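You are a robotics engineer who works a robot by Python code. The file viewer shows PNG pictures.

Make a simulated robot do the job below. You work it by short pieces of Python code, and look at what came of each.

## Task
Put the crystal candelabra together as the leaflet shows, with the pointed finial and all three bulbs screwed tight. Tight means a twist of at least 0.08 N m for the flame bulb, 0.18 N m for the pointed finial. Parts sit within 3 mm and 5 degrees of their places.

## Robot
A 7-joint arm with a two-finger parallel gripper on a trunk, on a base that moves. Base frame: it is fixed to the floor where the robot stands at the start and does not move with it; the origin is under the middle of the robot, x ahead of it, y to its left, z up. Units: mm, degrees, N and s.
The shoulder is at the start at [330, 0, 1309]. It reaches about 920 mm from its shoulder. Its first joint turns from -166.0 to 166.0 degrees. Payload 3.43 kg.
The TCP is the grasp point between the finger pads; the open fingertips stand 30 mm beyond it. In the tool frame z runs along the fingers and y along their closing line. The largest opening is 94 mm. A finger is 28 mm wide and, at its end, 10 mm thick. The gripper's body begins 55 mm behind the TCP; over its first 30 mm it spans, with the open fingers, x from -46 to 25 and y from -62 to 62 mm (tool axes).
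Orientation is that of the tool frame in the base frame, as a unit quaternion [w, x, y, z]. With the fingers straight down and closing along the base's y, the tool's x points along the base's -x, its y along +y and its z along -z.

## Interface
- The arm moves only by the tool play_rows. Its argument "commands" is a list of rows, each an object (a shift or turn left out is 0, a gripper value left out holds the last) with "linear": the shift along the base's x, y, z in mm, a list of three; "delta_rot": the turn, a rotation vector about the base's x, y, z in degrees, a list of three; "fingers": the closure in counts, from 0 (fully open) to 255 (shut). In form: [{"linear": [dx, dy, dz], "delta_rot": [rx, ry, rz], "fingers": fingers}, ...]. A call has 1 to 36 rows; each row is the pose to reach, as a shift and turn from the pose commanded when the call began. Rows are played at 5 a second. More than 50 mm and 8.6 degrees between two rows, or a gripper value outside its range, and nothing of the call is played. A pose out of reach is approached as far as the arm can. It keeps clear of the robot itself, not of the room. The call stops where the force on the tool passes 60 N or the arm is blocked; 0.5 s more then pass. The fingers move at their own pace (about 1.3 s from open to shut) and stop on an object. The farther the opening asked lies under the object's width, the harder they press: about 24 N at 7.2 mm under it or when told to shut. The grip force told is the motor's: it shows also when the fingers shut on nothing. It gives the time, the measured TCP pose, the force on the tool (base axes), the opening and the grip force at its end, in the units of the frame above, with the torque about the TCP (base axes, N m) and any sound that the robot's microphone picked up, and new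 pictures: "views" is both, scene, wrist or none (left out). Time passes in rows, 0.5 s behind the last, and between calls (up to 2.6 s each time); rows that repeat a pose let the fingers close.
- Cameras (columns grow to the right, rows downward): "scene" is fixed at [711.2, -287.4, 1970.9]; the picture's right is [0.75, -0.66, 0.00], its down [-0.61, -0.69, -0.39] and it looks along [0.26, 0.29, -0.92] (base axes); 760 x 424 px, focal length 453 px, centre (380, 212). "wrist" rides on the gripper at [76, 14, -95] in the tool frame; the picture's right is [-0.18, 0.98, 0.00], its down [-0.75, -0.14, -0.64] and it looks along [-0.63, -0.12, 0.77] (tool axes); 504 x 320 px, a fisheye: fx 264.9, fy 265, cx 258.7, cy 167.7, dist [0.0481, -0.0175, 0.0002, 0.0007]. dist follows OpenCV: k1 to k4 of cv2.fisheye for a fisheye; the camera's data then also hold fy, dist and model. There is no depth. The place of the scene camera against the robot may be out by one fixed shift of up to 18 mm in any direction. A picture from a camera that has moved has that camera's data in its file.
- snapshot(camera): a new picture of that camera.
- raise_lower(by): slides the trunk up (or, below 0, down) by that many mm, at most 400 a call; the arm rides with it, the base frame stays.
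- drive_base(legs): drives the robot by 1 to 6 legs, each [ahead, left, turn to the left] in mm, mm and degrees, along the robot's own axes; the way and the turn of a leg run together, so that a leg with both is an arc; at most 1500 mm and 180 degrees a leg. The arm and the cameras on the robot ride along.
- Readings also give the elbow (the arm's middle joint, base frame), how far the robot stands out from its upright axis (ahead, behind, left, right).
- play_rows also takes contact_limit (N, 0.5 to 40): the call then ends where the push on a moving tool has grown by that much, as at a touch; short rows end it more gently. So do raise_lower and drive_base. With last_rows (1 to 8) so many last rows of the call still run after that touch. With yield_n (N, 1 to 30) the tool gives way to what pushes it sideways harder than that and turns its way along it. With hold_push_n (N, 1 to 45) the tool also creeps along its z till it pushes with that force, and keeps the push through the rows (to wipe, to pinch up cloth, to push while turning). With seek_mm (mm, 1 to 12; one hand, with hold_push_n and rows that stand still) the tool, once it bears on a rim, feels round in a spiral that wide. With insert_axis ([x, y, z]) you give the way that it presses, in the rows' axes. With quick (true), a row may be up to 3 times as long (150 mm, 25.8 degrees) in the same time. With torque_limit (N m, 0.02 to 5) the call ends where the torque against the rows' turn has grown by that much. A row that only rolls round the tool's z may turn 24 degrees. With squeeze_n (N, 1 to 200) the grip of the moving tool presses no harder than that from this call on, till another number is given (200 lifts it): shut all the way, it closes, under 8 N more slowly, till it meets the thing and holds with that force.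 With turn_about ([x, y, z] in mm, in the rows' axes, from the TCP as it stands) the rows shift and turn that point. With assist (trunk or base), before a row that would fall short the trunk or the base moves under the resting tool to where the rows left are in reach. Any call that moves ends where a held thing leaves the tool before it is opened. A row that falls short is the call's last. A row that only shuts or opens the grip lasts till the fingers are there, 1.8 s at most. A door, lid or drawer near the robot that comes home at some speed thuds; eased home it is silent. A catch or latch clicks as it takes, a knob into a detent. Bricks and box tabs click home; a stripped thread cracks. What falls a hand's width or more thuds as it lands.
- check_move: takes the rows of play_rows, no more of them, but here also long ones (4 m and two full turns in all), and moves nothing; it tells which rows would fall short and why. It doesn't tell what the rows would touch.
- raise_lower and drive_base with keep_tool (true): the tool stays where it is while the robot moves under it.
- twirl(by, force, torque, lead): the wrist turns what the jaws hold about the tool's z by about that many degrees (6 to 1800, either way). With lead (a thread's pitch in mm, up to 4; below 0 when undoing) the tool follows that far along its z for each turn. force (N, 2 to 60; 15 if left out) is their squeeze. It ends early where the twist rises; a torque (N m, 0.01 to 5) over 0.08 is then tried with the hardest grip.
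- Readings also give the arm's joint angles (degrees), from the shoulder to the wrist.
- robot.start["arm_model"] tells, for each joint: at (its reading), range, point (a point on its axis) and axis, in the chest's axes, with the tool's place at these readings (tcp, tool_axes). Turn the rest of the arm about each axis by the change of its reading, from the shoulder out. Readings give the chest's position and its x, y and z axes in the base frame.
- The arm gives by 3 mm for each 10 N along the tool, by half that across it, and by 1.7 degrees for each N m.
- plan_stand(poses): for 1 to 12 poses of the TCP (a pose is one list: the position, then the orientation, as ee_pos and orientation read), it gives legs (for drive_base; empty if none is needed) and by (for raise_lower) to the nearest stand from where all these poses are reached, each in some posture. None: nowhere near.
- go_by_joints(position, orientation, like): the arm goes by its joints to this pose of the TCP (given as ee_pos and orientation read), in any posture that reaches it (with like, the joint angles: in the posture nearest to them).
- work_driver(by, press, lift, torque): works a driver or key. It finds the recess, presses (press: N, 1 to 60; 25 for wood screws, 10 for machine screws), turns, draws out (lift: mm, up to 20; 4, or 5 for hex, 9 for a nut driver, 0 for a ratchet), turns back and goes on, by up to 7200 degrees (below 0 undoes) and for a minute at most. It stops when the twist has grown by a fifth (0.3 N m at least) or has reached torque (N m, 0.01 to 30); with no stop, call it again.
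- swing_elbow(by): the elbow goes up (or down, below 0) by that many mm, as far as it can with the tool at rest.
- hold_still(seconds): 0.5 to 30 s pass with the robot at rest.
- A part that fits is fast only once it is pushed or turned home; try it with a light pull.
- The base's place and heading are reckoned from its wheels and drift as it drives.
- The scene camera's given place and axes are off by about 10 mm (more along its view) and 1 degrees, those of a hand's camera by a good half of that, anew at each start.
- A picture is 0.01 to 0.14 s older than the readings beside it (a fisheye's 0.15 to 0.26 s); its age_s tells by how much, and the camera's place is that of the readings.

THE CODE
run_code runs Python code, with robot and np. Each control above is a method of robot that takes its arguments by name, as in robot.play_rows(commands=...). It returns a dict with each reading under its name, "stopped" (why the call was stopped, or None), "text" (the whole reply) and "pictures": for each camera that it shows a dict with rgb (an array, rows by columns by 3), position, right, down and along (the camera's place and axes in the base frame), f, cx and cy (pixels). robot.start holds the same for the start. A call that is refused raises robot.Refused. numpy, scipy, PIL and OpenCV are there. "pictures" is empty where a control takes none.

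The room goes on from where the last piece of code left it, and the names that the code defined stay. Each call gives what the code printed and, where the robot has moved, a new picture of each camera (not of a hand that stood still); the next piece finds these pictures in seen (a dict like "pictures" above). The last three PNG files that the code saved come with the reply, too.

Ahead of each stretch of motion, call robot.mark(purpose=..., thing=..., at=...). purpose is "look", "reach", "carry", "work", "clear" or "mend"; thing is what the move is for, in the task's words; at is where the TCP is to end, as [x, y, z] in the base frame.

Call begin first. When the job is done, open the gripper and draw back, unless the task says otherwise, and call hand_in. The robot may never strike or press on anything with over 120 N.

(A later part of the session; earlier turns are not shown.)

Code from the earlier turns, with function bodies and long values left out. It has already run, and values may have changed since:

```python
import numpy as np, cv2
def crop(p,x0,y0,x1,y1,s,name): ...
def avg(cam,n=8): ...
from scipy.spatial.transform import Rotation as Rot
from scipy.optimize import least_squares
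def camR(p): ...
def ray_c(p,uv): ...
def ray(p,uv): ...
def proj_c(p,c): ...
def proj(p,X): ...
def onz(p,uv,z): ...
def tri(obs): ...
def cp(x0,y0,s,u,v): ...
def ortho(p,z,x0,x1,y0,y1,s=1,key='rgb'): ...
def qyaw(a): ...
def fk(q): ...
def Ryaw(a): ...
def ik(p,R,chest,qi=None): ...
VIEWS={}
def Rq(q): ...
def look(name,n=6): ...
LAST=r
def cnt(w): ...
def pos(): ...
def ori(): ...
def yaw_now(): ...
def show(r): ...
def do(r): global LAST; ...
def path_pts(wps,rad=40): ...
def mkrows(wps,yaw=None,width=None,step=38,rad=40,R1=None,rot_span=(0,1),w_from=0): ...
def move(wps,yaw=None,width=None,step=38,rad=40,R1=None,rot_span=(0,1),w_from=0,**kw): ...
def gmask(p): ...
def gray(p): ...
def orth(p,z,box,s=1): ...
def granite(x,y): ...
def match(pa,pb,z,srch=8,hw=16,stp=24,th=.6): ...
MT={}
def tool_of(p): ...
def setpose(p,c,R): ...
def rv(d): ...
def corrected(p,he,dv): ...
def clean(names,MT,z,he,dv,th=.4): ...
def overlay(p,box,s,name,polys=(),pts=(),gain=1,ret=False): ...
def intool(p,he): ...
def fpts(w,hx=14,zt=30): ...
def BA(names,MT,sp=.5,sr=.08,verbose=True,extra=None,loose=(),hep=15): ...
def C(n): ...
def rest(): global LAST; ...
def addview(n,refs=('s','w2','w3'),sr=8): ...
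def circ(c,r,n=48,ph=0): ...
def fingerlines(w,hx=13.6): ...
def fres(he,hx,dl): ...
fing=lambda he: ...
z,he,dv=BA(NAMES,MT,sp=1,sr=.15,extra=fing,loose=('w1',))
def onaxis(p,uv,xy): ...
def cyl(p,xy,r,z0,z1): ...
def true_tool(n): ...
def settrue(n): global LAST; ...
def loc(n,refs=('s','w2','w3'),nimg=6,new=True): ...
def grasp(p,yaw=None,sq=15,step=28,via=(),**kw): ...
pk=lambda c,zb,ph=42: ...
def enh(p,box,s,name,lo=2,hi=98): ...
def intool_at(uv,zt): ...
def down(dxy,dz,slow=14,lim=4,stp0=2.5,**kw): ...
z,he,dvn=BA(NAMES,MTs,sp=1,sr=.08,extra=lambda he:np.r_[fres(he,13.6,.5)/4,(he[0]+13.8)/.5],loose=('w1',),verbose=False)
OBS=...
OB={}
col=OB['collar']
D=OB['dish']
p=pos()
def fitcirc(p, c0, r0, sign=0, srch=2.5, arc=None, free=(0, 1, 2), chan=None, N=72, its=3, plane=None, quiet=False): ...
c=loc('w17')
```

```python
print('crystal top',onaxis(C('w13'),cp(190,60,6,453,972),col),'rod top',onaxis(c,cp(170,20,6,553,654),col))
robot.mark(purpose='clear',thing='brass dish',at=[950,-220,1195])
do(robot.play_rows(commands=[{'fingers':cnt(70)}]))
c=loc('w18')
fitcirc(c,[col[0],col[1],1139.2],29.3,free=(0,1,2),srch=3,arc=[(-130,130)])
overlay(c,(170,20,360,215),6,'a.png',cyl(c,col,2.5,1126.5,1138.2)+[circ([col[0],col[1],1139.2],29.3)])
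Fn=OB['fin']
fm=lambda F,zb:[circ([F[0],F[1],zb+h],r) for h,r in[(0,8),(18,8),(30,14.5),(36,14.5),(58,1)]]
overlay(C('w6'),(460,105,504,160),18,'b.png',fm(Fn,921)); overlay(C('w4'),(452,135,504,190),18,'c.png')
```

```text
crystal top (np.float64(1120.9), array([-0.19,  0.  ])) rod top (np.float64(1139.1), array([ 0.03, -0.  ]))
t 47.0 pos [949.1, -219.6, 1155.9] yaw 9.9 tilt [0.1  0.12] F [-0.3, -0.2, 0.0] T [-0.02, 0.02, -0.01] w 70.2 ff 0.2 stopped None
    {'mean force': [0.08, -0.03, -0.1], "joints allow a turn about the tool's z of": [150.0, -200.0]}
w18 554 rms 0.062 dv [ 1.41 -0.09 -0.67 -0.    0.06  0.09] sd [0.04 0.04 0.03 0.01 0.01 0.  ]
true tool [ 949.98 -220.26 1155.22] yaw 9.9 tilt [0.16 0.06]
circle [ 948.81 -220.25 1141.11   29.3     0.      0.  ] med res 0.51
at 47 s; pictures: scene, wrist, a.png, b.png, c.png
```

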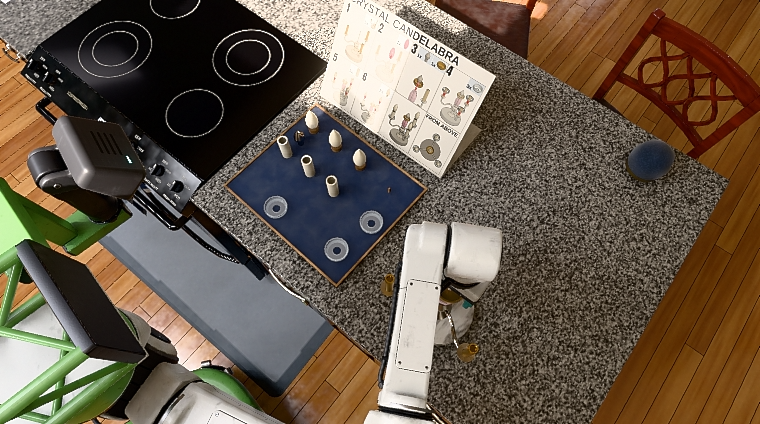

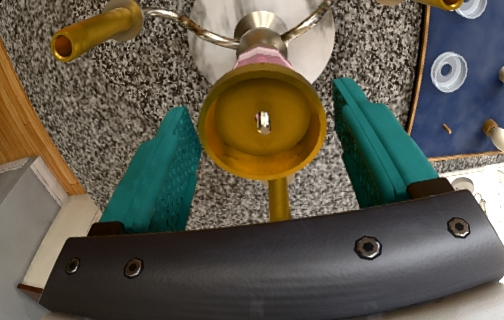

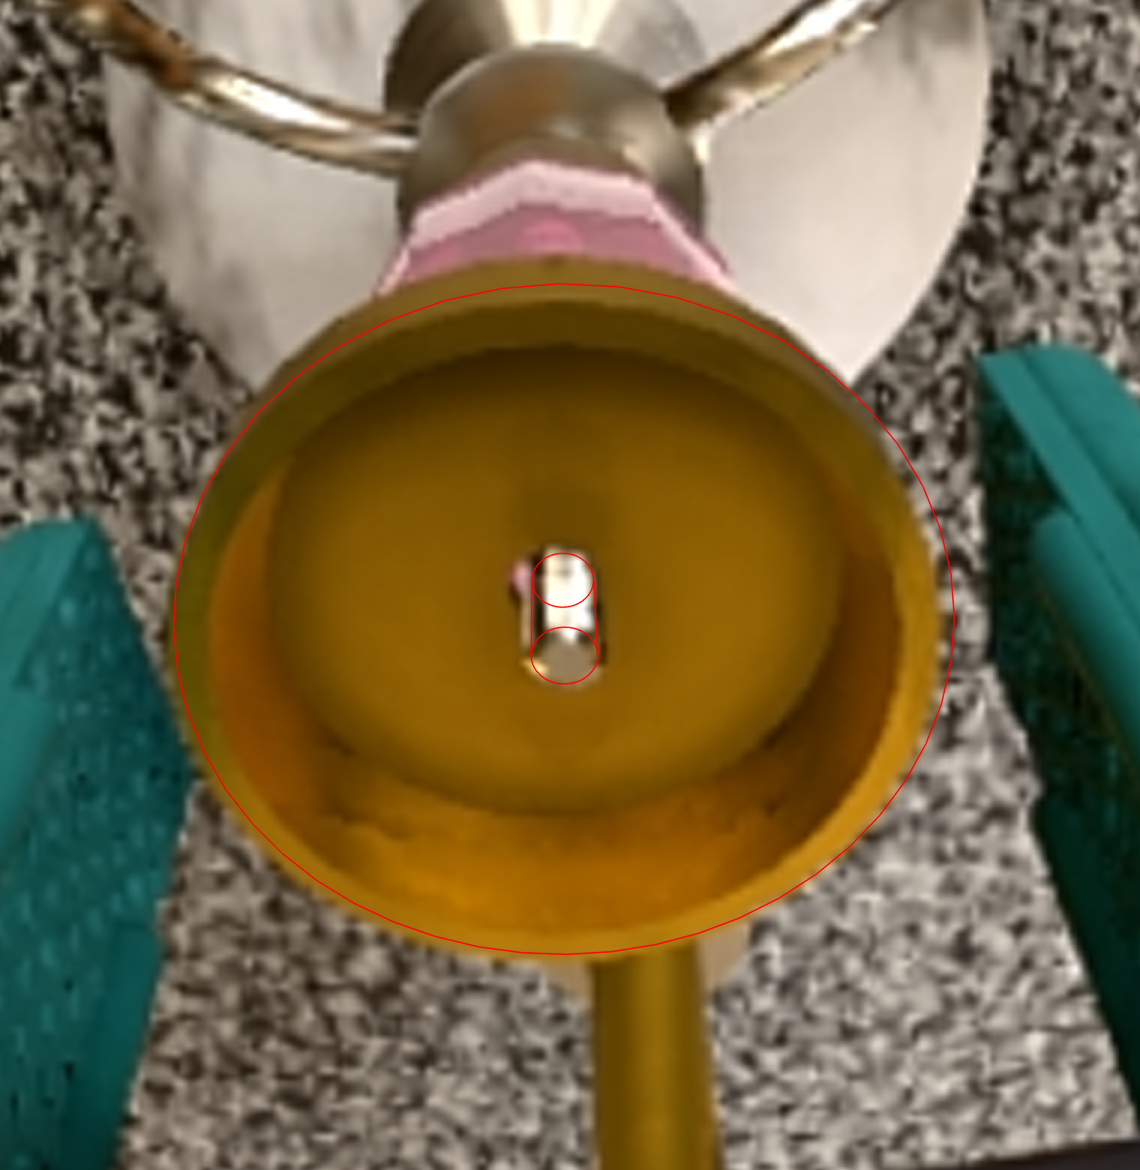

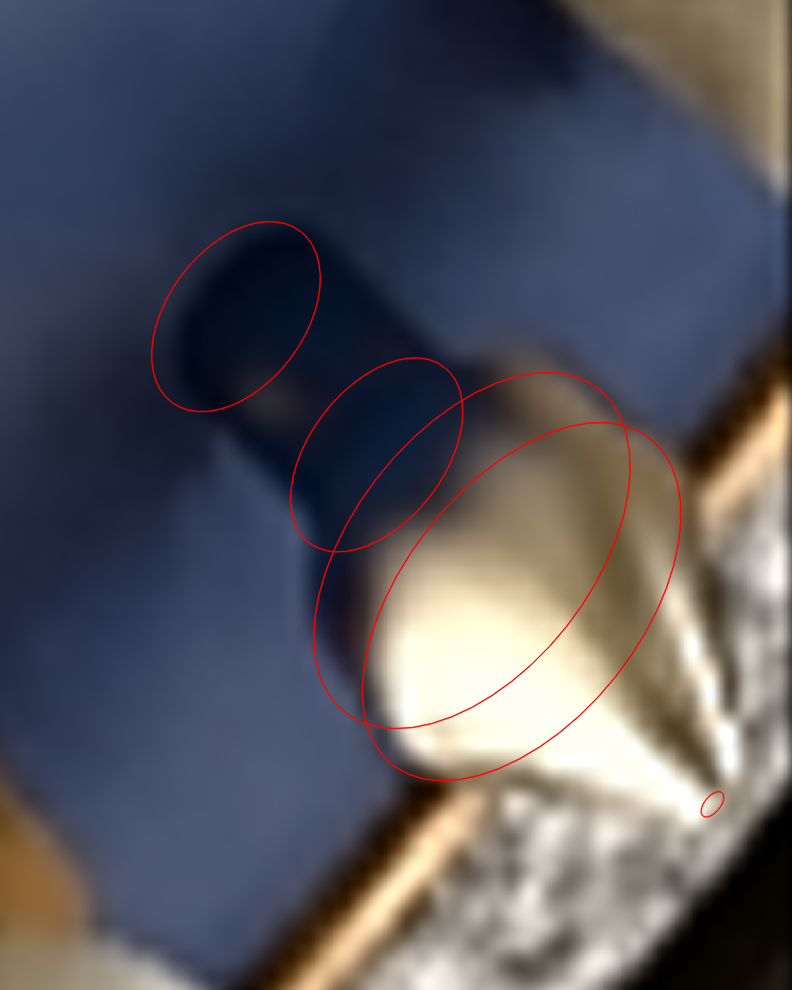

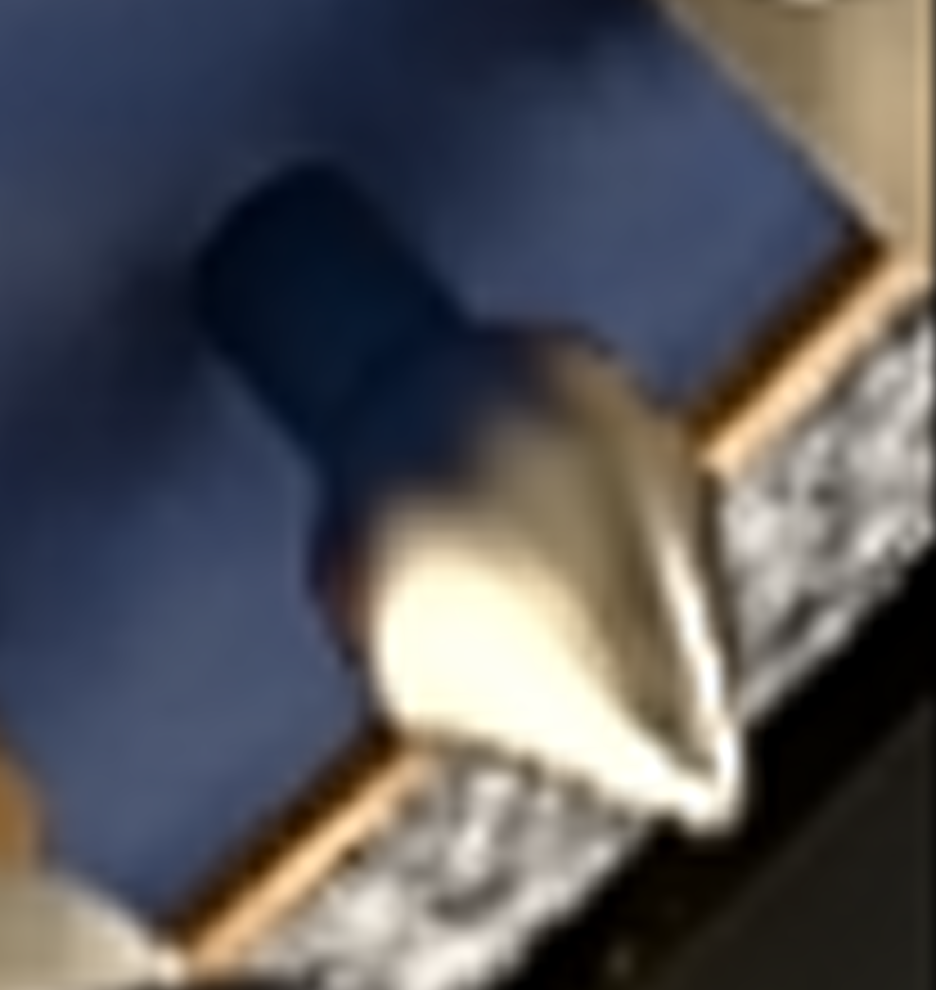

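```python
robot.mark(purpose='reach',thing='pointed finial',at=[996,332,971])
p=pos()
move([[p[0],p[1],1205],[990,250,1150],[Fn[0],Fn[1],1085],[Fn[0],Fn[1],1012]],yaw=9,width=48,w_from=.2,rad=[28,100,35],step=42,rot_span=(.2,.9))
c=loc('w19',('s','w3','w6'))
fm=lambda F,zb:[circ([F[0],F[1],zb+h],r) for h,r in[(0,8),(27,15),(34,15),(57,1)]]
overlay(c,(210,50,320,160),9,'a.png',fm(Fn,922.5)); overlay(c,(0,0,504,250),3,'b.png')
```

```text
t 51.4 pos [997.2, 330.1, 1010.7] yaw 8.8 tilt [-0.11 -0.12] F [0.5, -0.7, 0.4] T [0.01, 0.04, 0.02] w 48.3 ff 0.0 stopped None
    {"joints allow a turn about the tool's z of": [100.0, -240.0]}
w19 152 rms 0.085 dv [ 0.06 -2.77 -0.69  0.05 -0.18  0.14] sd [0.26 0.49 0.4  0.05 0.06 0.02]
true tool [ 995.2   328.45 1008.63] yaw 8.9 tilt [ 0.04 -0.22]
at 51 s; pictures: scene, wrist, a.png, b.png
```

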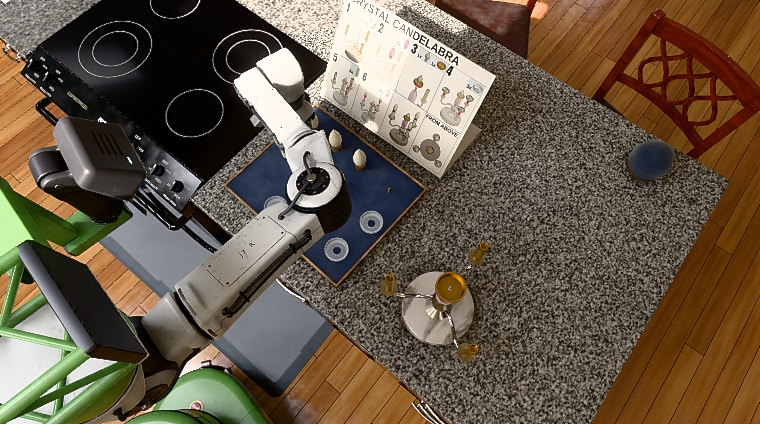

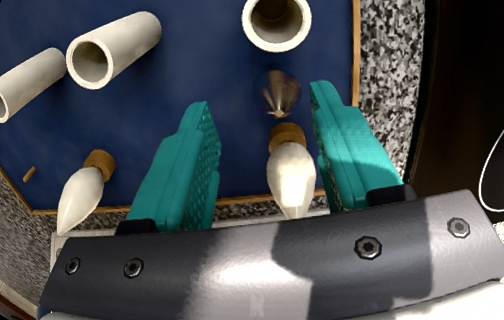

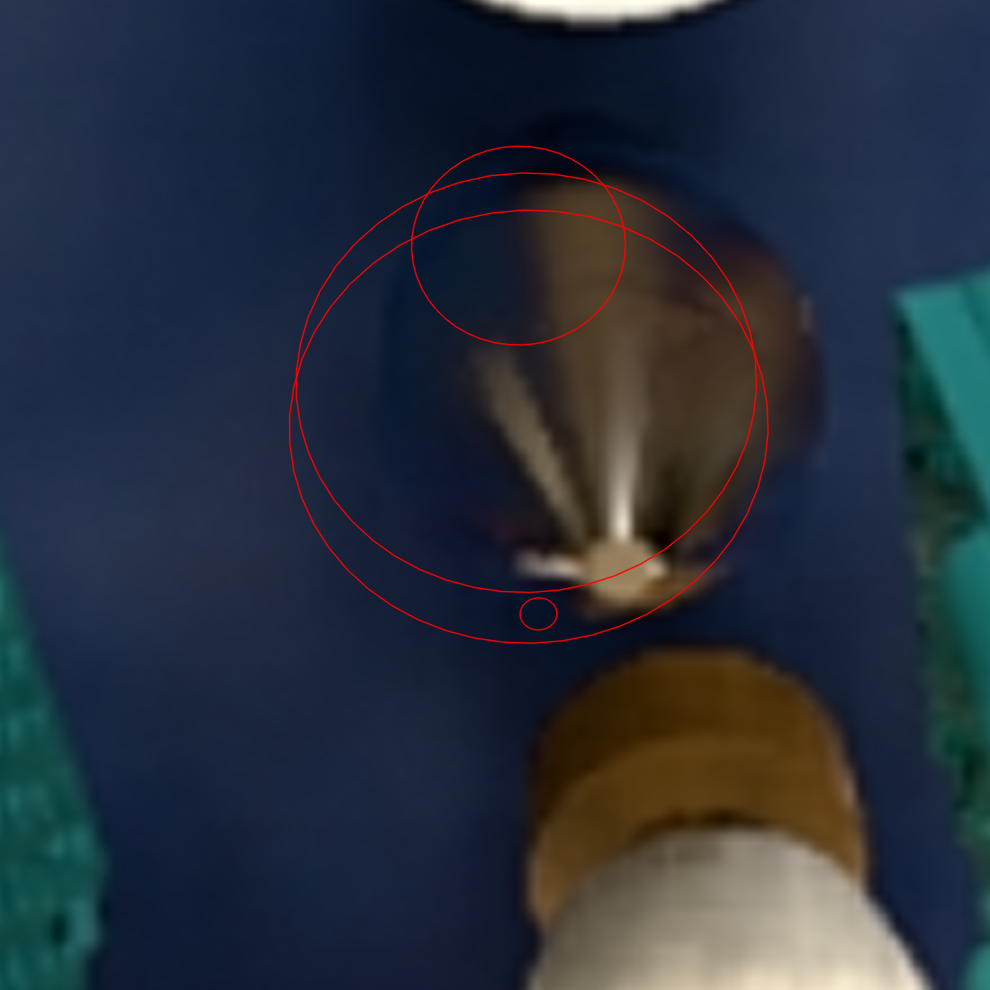

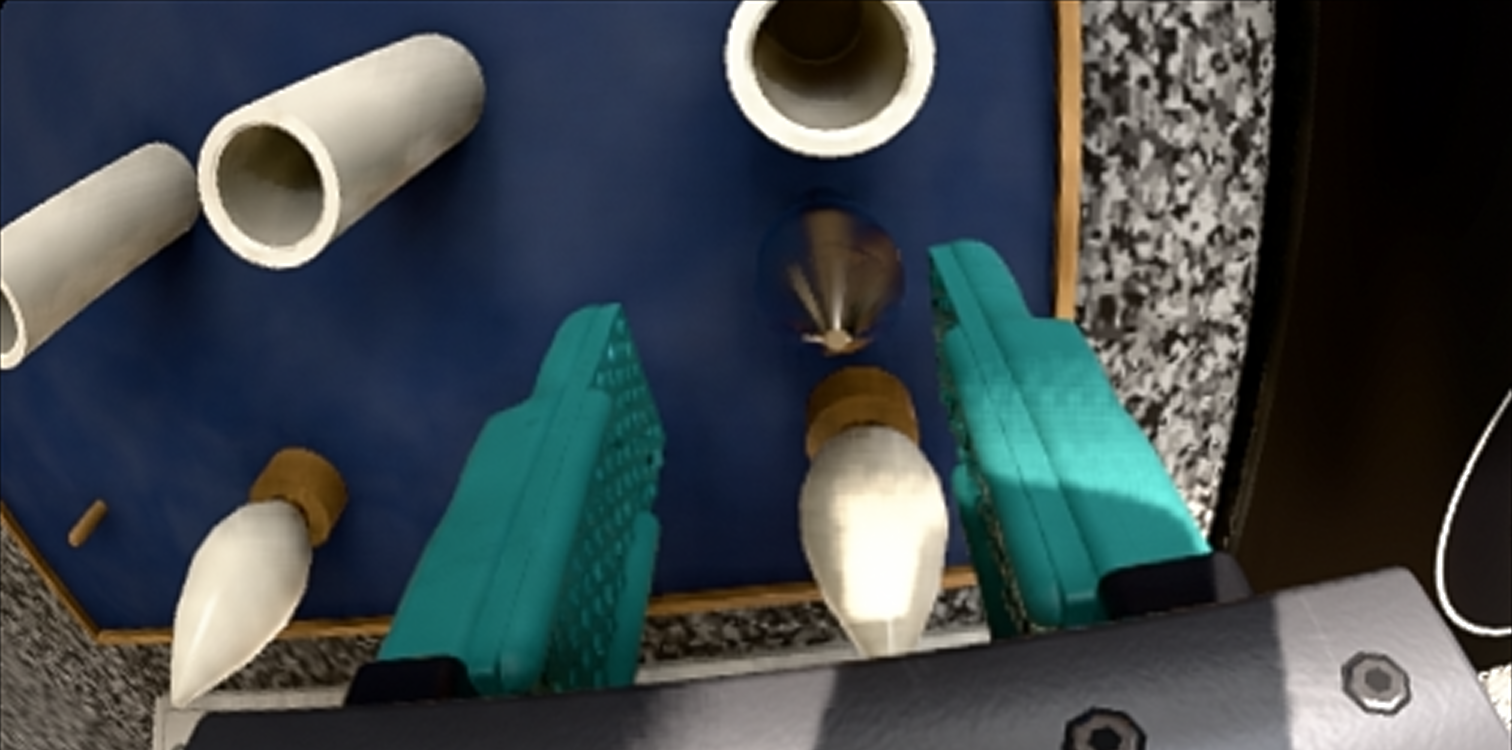

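```python
OBS['fin']=[('s',cp(265,100,14,468,450)),('w6',cp(460,105,18,716,797)),('w4',cp(452,135,18,718,805)),('w19',cp(210,50,9,620,572))]
OBS['s2'].append(('w19',cp(0,0,3,270,186))); OBS['b2'].append(('w19',cp(0,0,3,178,699)))
OBS['s1']=[('s',cp(265,100,14,245,566)),('w19',cp(0,0,3,830,53))]
for k in('fin','s2','b2','s1'):
    OB[k],e=tri([(C(n),np.array(uv,float)) for n,uv in OBS[k]]); print(k,OB[k],e)
Fn=OB['fin']
fm=lambda F:[circ([F[0],F[1],h],r) for h,r in[(919.5,7.5),(944,14.5),(951,14.5),(F[2],2)]]
overlay(c,(220,50,330,140),9,'a.png',fm(Fn),gain=2.5); overlay(C('w4'),(452,135,504,190),18,'b.png',fm(Fn))
```

```text
fin [995.36 336.52 976.17] [-0.97 -0.66  0.02  0.11 -0.32 -0.17 -0.16 -0.01]
s2 [956.81 251.07 986.54] [-0.16  0.16  0.17 -0.54  0.05  0.23]
b2 [1038.78  216.29 1029.08] [  5.45  11.08   3.89 -13.9    5.54  10.92]
s1 [947.24 335.3  986.46] [-0.42  0.29 -0.01  0.08]
at 51 s; pictures: a.png, b.png
```

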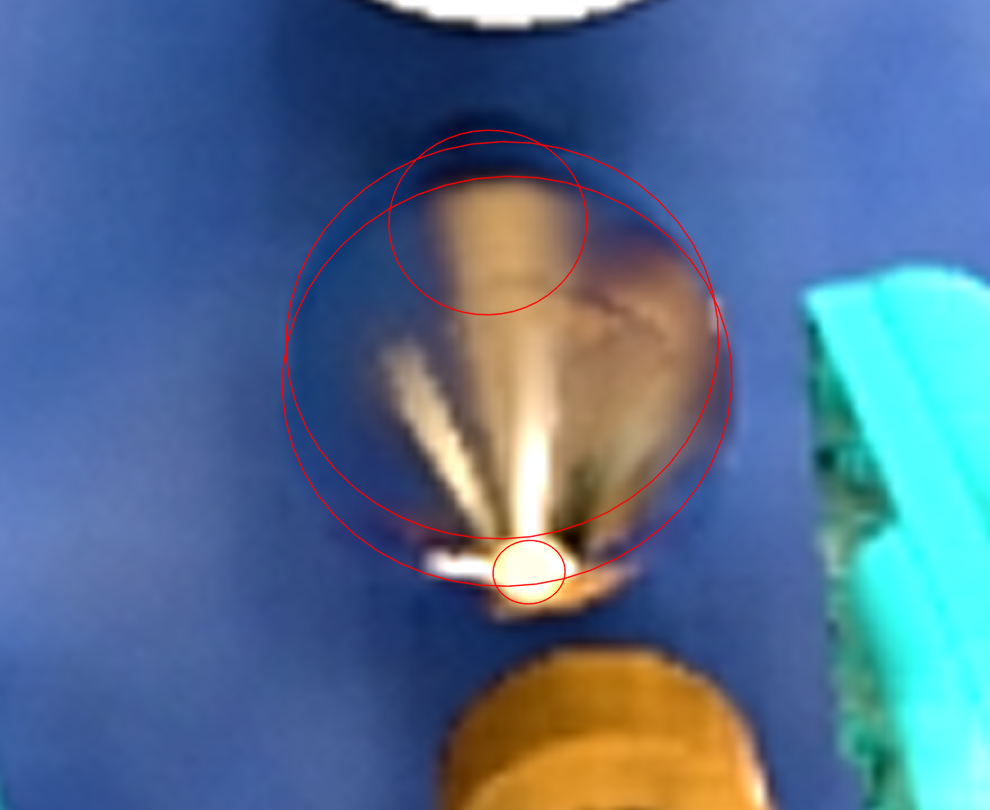

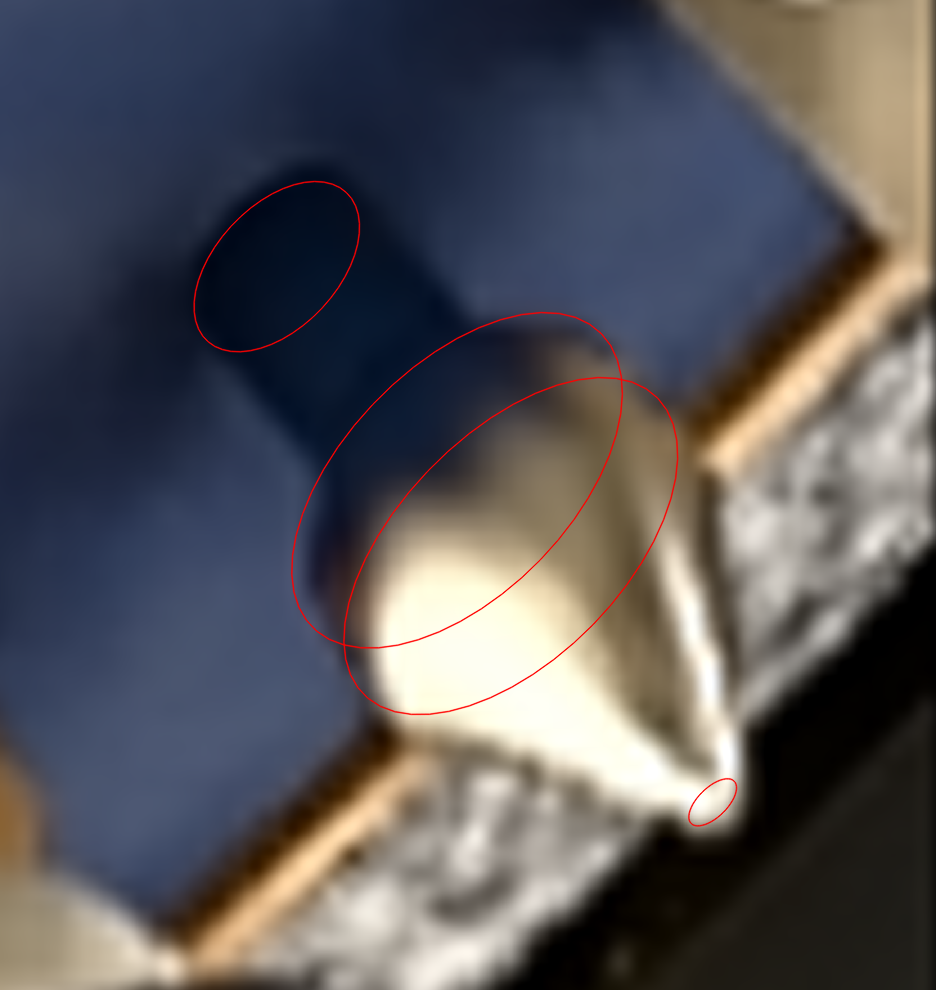

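```python
OBS['b3'].append(OBS['b2'].pop())
for k in('b2','b3'):
    OB[k],e=tri([(C(n),np.array(uv,float)) for n,uv in OBS[k]]); print(k,OB[k],e)
move([[Fn[0],Fn[1],992],[Fn[0],Fn[1],968]],yaw=9,width=40,step=14,rad=10)
c=loc('w20',('s','w19','w6'))
fm=lambda F:[circ([F[0],F[1],h],r) for h,r in[(920,7.5),(945.5,14.3),(953,14.3),(F[2],2)]]
overlay(c,(205,60,325,180),9,'a.png',fm(Fn),gain=2)
```

```text
b2 [1057.02  262.17 1004.51] [-0.15  0.18 -0.05  0.08]
b3 [1065.64  177.04 1004.49] [-0.86 -0.09 -0.21 -0.67  0.18  0.63]
t 52.9 pos [996.1, 340.5, 969.6] yaw 9.3 tilt [-0.25  0.21] F [0.7, 0.5, 0.3] T [0.0, 0.02, 0.06] w 40.2 ff 0.1 stopped None
    {"joints allow a turn about the tool's z of": [100.0, -240.0]}
w20 27 rms 0.113 dv [-0.7  -1.09  0.74  0.17  0.17  0.16] sd [0.85 1.44 0.92 0.14 0.16 0.04]
true tool [994.83 338.9  970.63] yaw 9.4 tilt [-0.33  0.22]
at 53 s; pictures: scene, wrist, a.png
```

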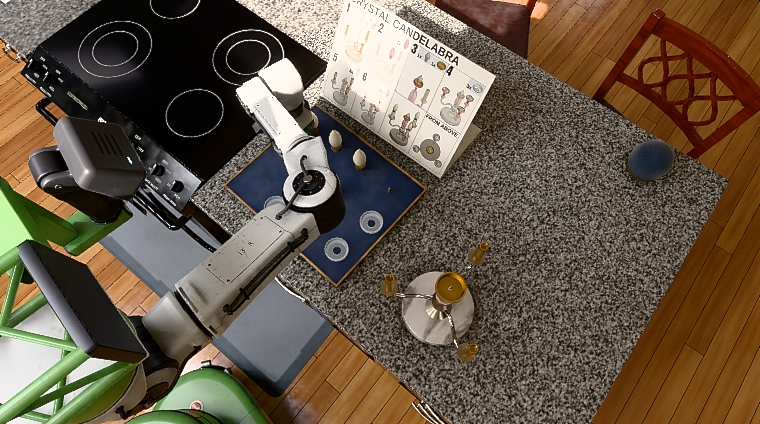

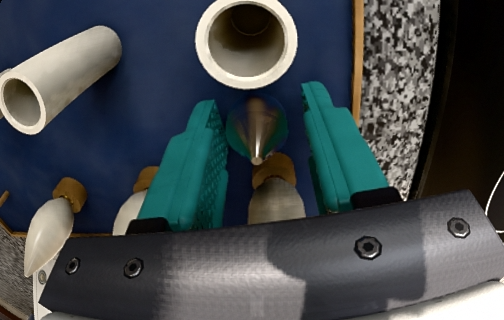

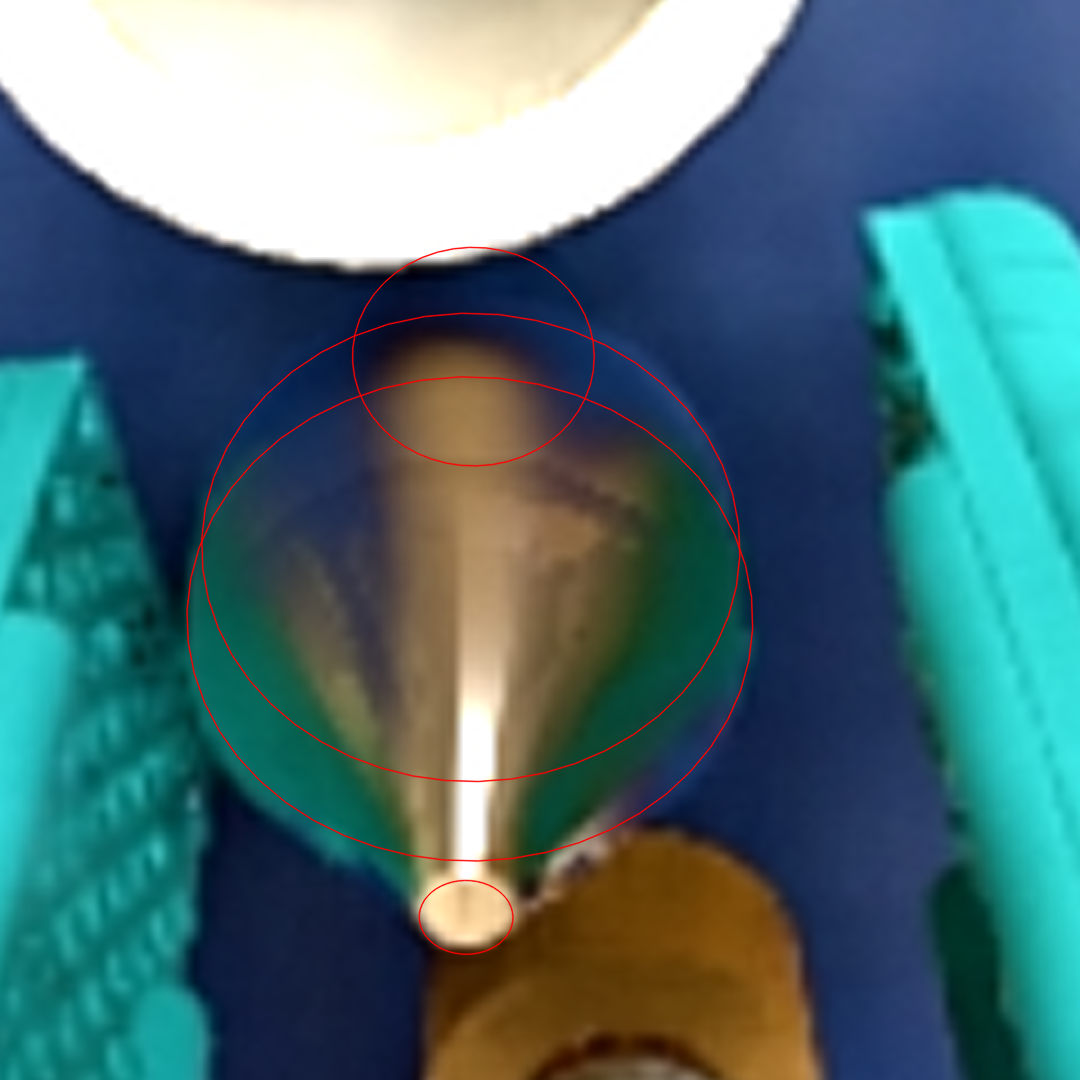

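```python
EST={'p':np.array([995.3,338.6,970.2]),'R':rv([-.08,-.15,0])@ori()}
print(np.degrees(EST['R'][:2,2]))
def pos(): return EST['p'].copy()
def ori(): return EST['R'].copy()
LOG=[]
def play(rows,**kw):
    rows=[{k:([float(x) for x in v] if hasattr(v,'__len__') else float(v)) for k,v in r.items()} for r in rows]
    r=do(robot.play_rows(commands=rows,**kw)); l=rows[-1]
    if not r['stopped'] and 'hold_push_n' not in kw and 'yield_n' not in kw:
        EST['p']=EST['p']+l.get('linear',0); EST['R']=rv(l.get('delta_rot',[0,0,0]))@EST['R']; EST['K']=np.full(3,.5)
    else:
        EST['p']=EST['p']+l.get('linear',0); 
        if np.linalg.norm((EST['p']-r['ee_pos'])[:2])>5: EST['p']=np.array(r['ee_pos'],float)
        EST['p'][2]=r['ee_pos'][2]; EST['K']=np.array([.5,.5,.8])
        R=Rq(r['orientation']); dy=np.degrees(np.arctan2(-R[0,1],R[1,1]))-yaw_now(); EST['R']=rv([0,0,dy])@EST['R']
    return r
def settrue(n):
    t,R=true_tool(n); e=t-EST['p']; LOG.append((n,t,e)); K=EST.get('K',0)
    EST['p']=EST['p']+K*e; EST['R']=Rot.from_rotvec(np.mean(K)*.6*Rot.from_matrix(R@EST['R'].T).as_rotvec()).as_matrix()@EST['R']; EST['K']=0
    print('true tool',t,'off aim',e,'est',EST['p'],'yaw %.1f'%yaw_now(),'tilt',np.degrees(R[:2,2]))
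def move(wps,yaw=None,width=None,step=38,rad=40,R1=None,rot_span=(0,1),w_from=0,**kw):
    return play(mkrows(wps,yaw,width,step,rad,R1,rot_span,w_from),**kw)
def down(dxy,dz,slow=14,lim=4,stp0=2.5,**kw):
    zs=list(np.arange(stp0,min(slow,dz),stp0)); 
    zs+=list(np.arange((zs[-1] if zs else 0)+5,dz-4,5))
    zs+=[a for a in (dz-4,dz-1.5) if a>0 and (not zs or a>zs[-1]+.5)]+[dz]
    return play([{'linear':[dxy[0],dxy[1],-a]} for a in zs],contact_limit=lim,**kw)
def level(yaw=None): return np.degrees(Rot.from_matrix(Ryaw(yaw_now() if yaw is None else yaw)@ori().T).as_rotvec())
d=np.array([Fn[0],Fn[1],967.5])-pos(); lv=level(); print(d,lv)
r=play([{'linear':d,'delta_rot':lv},{'linear':d,'delta_rot':lv,'fingers':255}])
c=loc('w21',('s','w19','w20'))
overlay(c,(205,60,325,180),9,'a.png',fm(Fn),gain=2)
if r['finger_force']>15:
    robot.mark(purpose='carry',thing='pointed finial',at=[950,-220,1186])
    play([{'linear':[0,0,a]} for a in (1.5,4,8,12,16,20,24)],contact_limit=8)
    c=loc('w22',('s','w19','w20'))
    overlay(intool(VIEWS['w22'],he),(205,60,325,180),9,'b.png',[circ([0,0,h],r) for h,r in[(47.5,7.5),(22,14.3),(14.5,14.3),(-8.7,2)]],gain=2)
```

```text
[-0.18  0.14]
[ 0.06 -2.08 -2.7 ] [-0.14 -0.18 -0.  ]
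t 53.8 pos [997.0, 338.5, 969.9] yaw 9.3 tilt [-0.25  0.21] F [0.0, 0.5, -1.3] T [-0.04, 0.02, 0.02] w 26.8 ff 23.8 stopped None
    {"joints allow a turn about the tool's z of": [100.0, -240.0]}
w21 45 rms 0.145 dv [-4.33  7.82  3.57  0.18  0.16 -0.11] sd [1.   1.83 1.09 0.12 0.14 0.04]
true tool [991.83 346.49 972.68] off aim [-3.52  9.97  5.18] est [993.6  341.51 970.09] yaw 9.3 tilt [-0.3   0.29]
t 55.6 pos [998.7, 338.9, 993.0] yaw 9.3 tilt [-0.25  0.21] F [0.9, 0.5, -0.1] T [-0.02, 0.04, 0.02] w 26.7 ff 24.0 stopped None
    {"joints allow a turn about the tool's z of": [100.0, -240.0]}
no matches
true tool [996.12 338.06 991.87] off aim [ 2.52 -3.45 -2.22] est [994.86 339.78 992.98] yaw 9.3 tilt [-0.17  0.12]
at 56 s; pictures: scene, wrist, a.png, b.png
```

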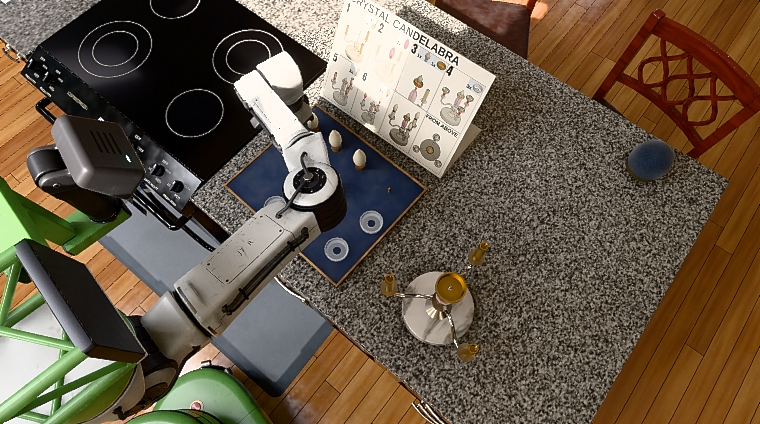

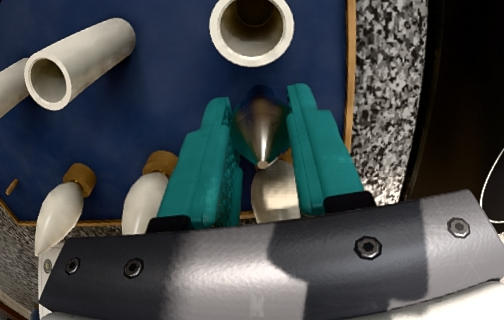

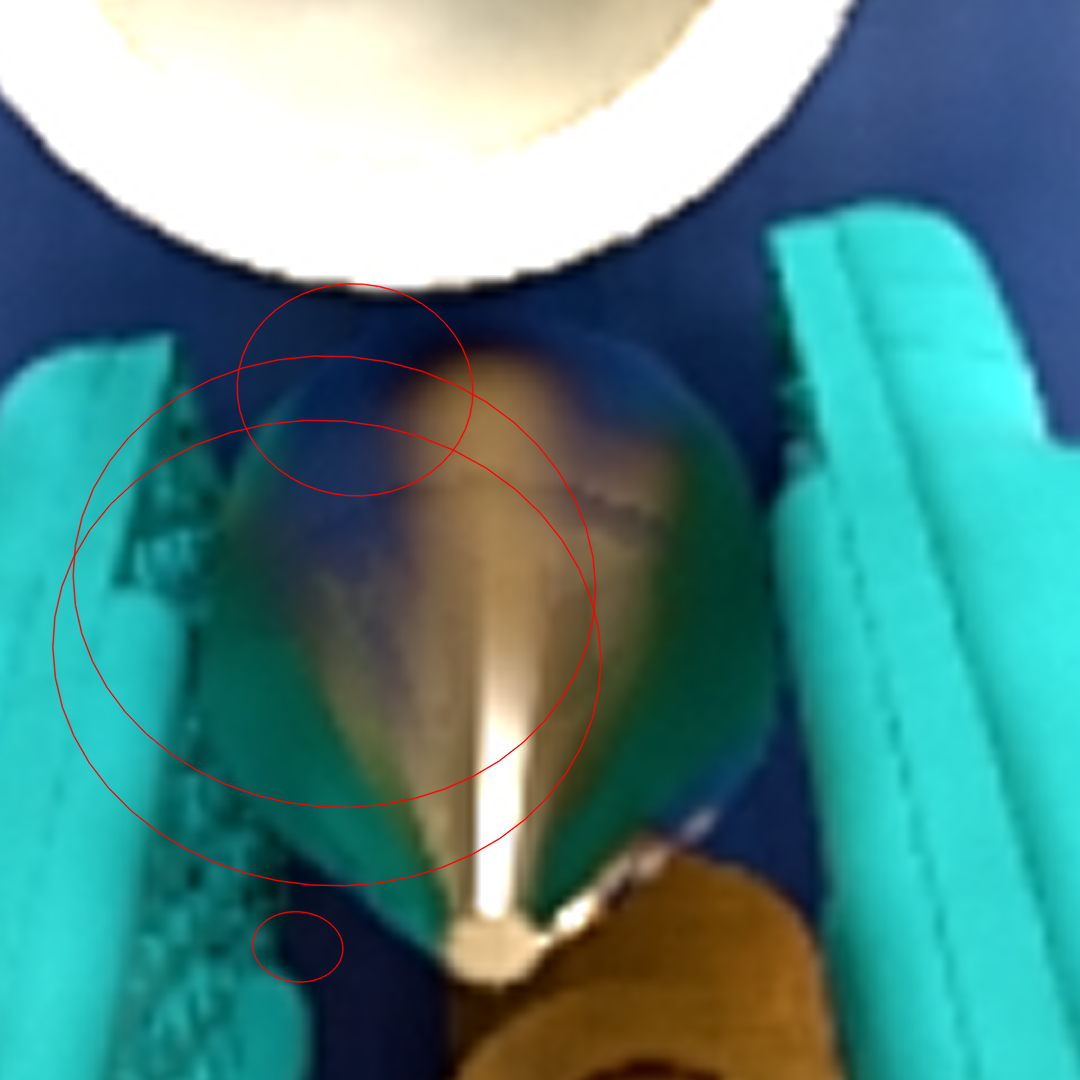

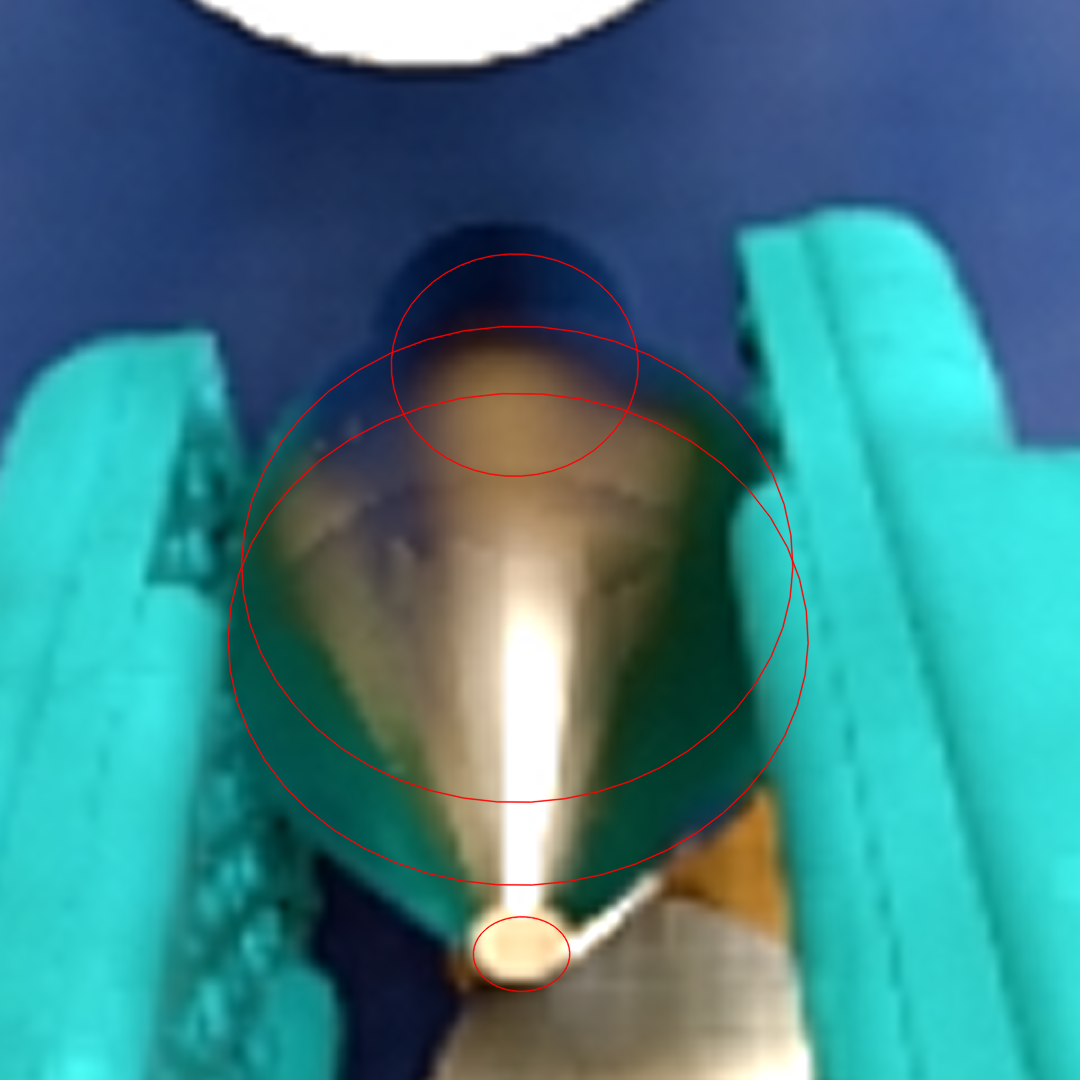

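```python
EST['p']=np.array([995.8,336.8,991.8]); EST['R']=Ryaw(9.3)
def loc(n,refs=('s','w2','w3'),nimg=6,new=True):
    if new: look(n,nimg)
    dv[n]=np.zeros(6); ok=False
    for it in range(2):
        ms=[]
        for a in refs:
            m=match(C(a),C(n),z,8,stp=16)
            if len(m)>3:
                med=np.median(m[:,6:8],0); m=m[np.linalg.norm(m[:,6:8]-med,axis=1)<(3 if it==0 else .8)]; MT[a,n]=m; ms.append(np.c_[onz(C(a),m[:,:2],z),m[:,2:4]])
        if not ms: print('no matches'); break
        ms=np.vstack(ms)
        def f(x):
            e=(proj(corrected(VIEWS[n],he,x),ms[:,:3])-ms[:,3:]).ravel()/.12
            return np.r_[np.sign(e)*np.sqrt(4*np.log1p(e**2/4)),x[:3]/1.5,x[3:]/.12]
        r=least_squares(f,dv[n]); dv[n]=r.x
    else:
        sd=np.sqrt(np.diag(np.linalg.inv(r.jac.T@r.jac))); print(n,len(ms),'rms %.3f'%(r.fun[:-6].std()*.12),'dv',r.x,'sd',sd); ok=sd[:3].max()<.6 and np.abs(r.x[:3]).max()<5
    if not ok: dv[n]=np.zeros(6); EST['K']=np.array(EST.get('K',0))*.4; print('using the reading')
    settrue(n); return C(n)
p=pos()
move([[p[0],p[1],1110],[965,-60,1215],[col[0],col[1],1215],[col[0],col[1],1196]],yaw=10,rad=[45,100,14],step=40,rot_span=(.1,.9))
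if not LAST['stopped']:
    c=loc('w23'); t,R=true_tool('w23')
    FM=[circ([0,0,h],r) for h,r in[(49.5,8),(22,14.3),(14.5,14.3),(-8,2)]]
    overlay(c,(205,50,325,170),9,'a.png',[t+L@R.T for L in FM]+cyl(c,col,2.5,1126.5,1139),gain=1.5)
    overlay(c,(205,50,325,170),9,'b.png',gain=1.5)
```

```text
t 60.1 pos [953.3, -219.3, 1196.0] yaw 9.8 tilt [-0.13  0.22] F [-0.6, 0.7, 0.0] T [-0.02, 0.03, 0.01] w 26.7 ff 23.8 stopped None
    {"joints allow a turn about the tool's z of": [150.0, -200.0]}
w23 815 rms 0.051 dv [ 1.54  1.49  0.65 -0.01 -0.05  0.08] sd [0.04 0.05 0.03 0.01 0.01 0.  ]
true tool [ 952.83 -217.55 1196.79] off aim [3.09 1.99 0.79] est [ 951.29 -218.55 1196.39] yaw 9.9 tilt [-0.14  0.24]
at 60 s; pictures: scene, wrist, a.png, b.png
```

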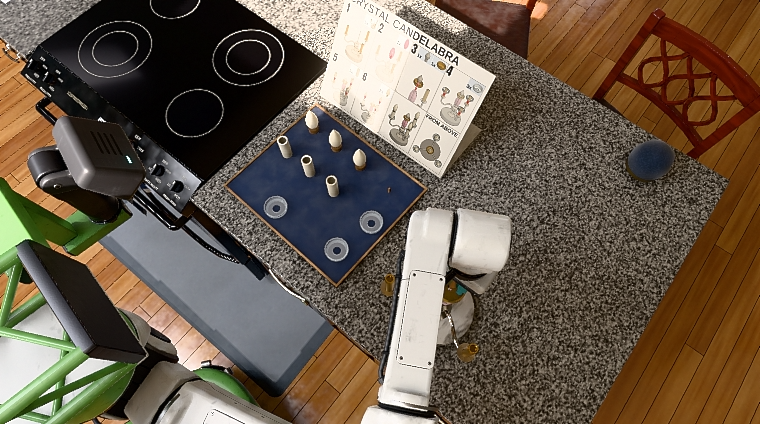

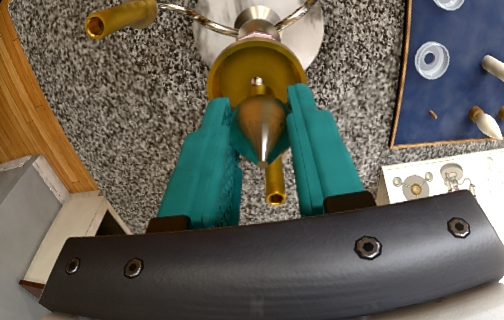

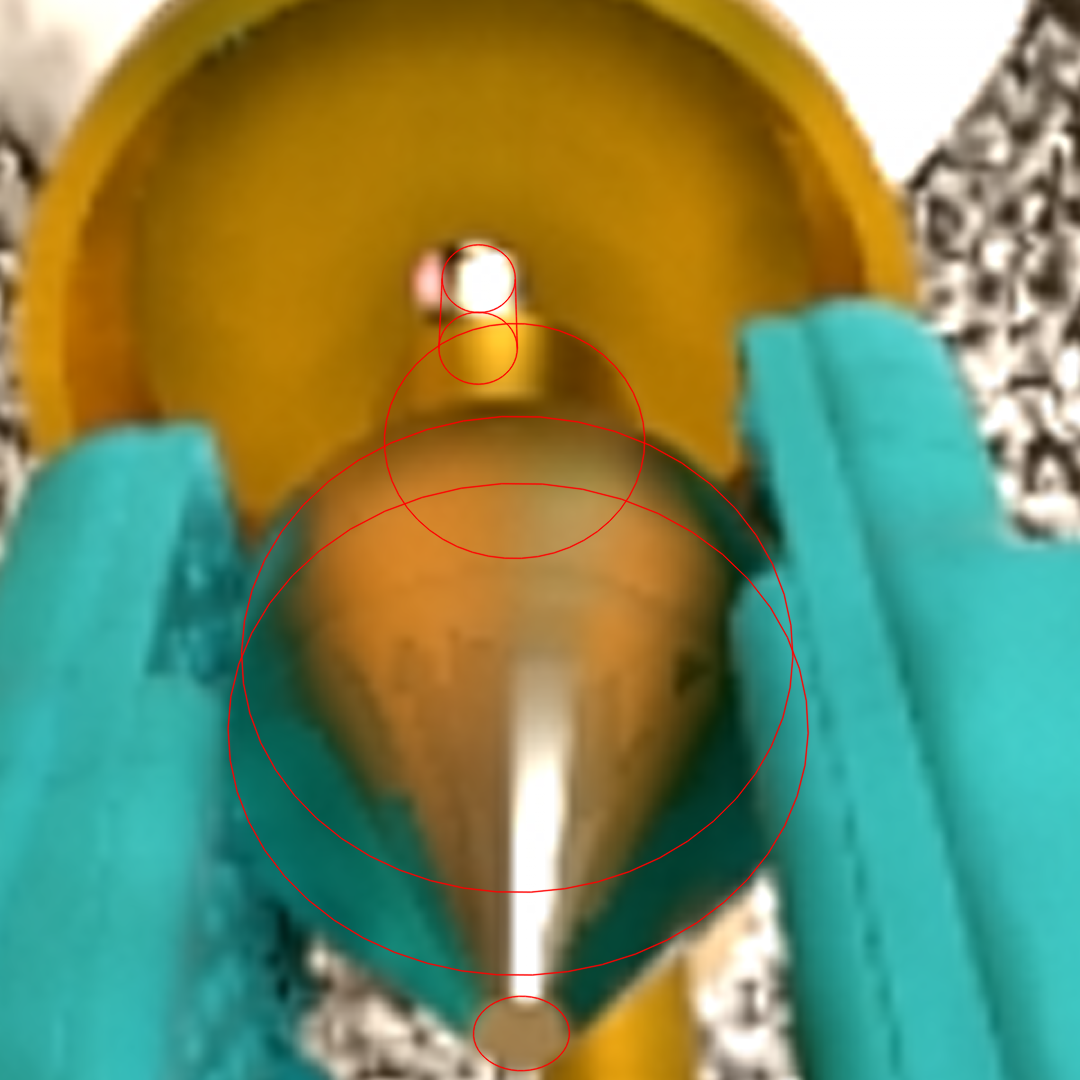

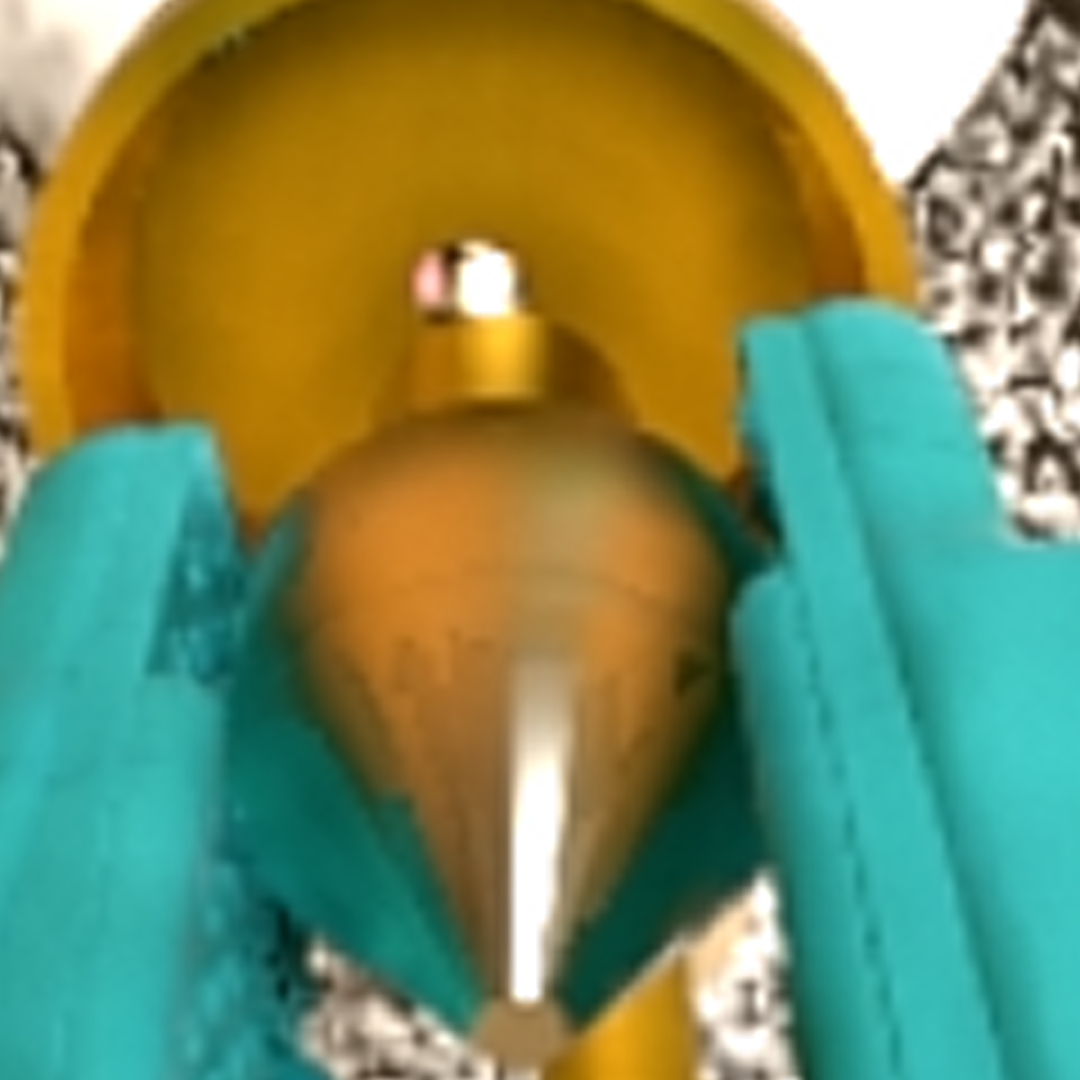

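```python
EST['p']=np.array([952.3,-217.9,1196.6])
d=np.array([950.2,-219.0,1191])-pos(); lv=level(); print(d,lv)
play([{'linear':d*[.8,.8,.5],'delta_rot':lv},{'linear':d*[1,1,.9],'delta_rot':lv},{'linear':d,'delta_rot':lv}])
c=loc('w24'); t,R=true_tool('w24'); print('base',t+R@[.6,-.55,49.5],'rod',col)
```

```text
[-2.1 -1.1 -5.6] [-0.07 -0.04 -0.  ]
t 61.2 pos [950.0, -220.1, 1192.4] yaw 9.8 tilt [-0.13  0.22] F [-1.0, -0.5, -1.0] T [-0.01, -0.01, 0.02] w 26.7 ff 24.3 stopped None
    {"joints allow a turn about the tool's z of": [150.0, -200.0]}
w24 782 rms 0.050 dv [ 0.92  0.72  0.88 -0.06 -0.06  0.01] sd [0.04 0.04 0.03 0.01 0.01 0.  ]
true tool [ 949.68 -219.27 1191.17] off aim [-0.52 -0.27  0.17] est [ 949.94 -219.14 1191.09] yaw 9.9 tilt [-0.1   0.18]
base [ 949.1  -219.76 1141.67] rod [ 949.75 -219.54 1036.59]
at 61 s; pictures: scene, wrist
```

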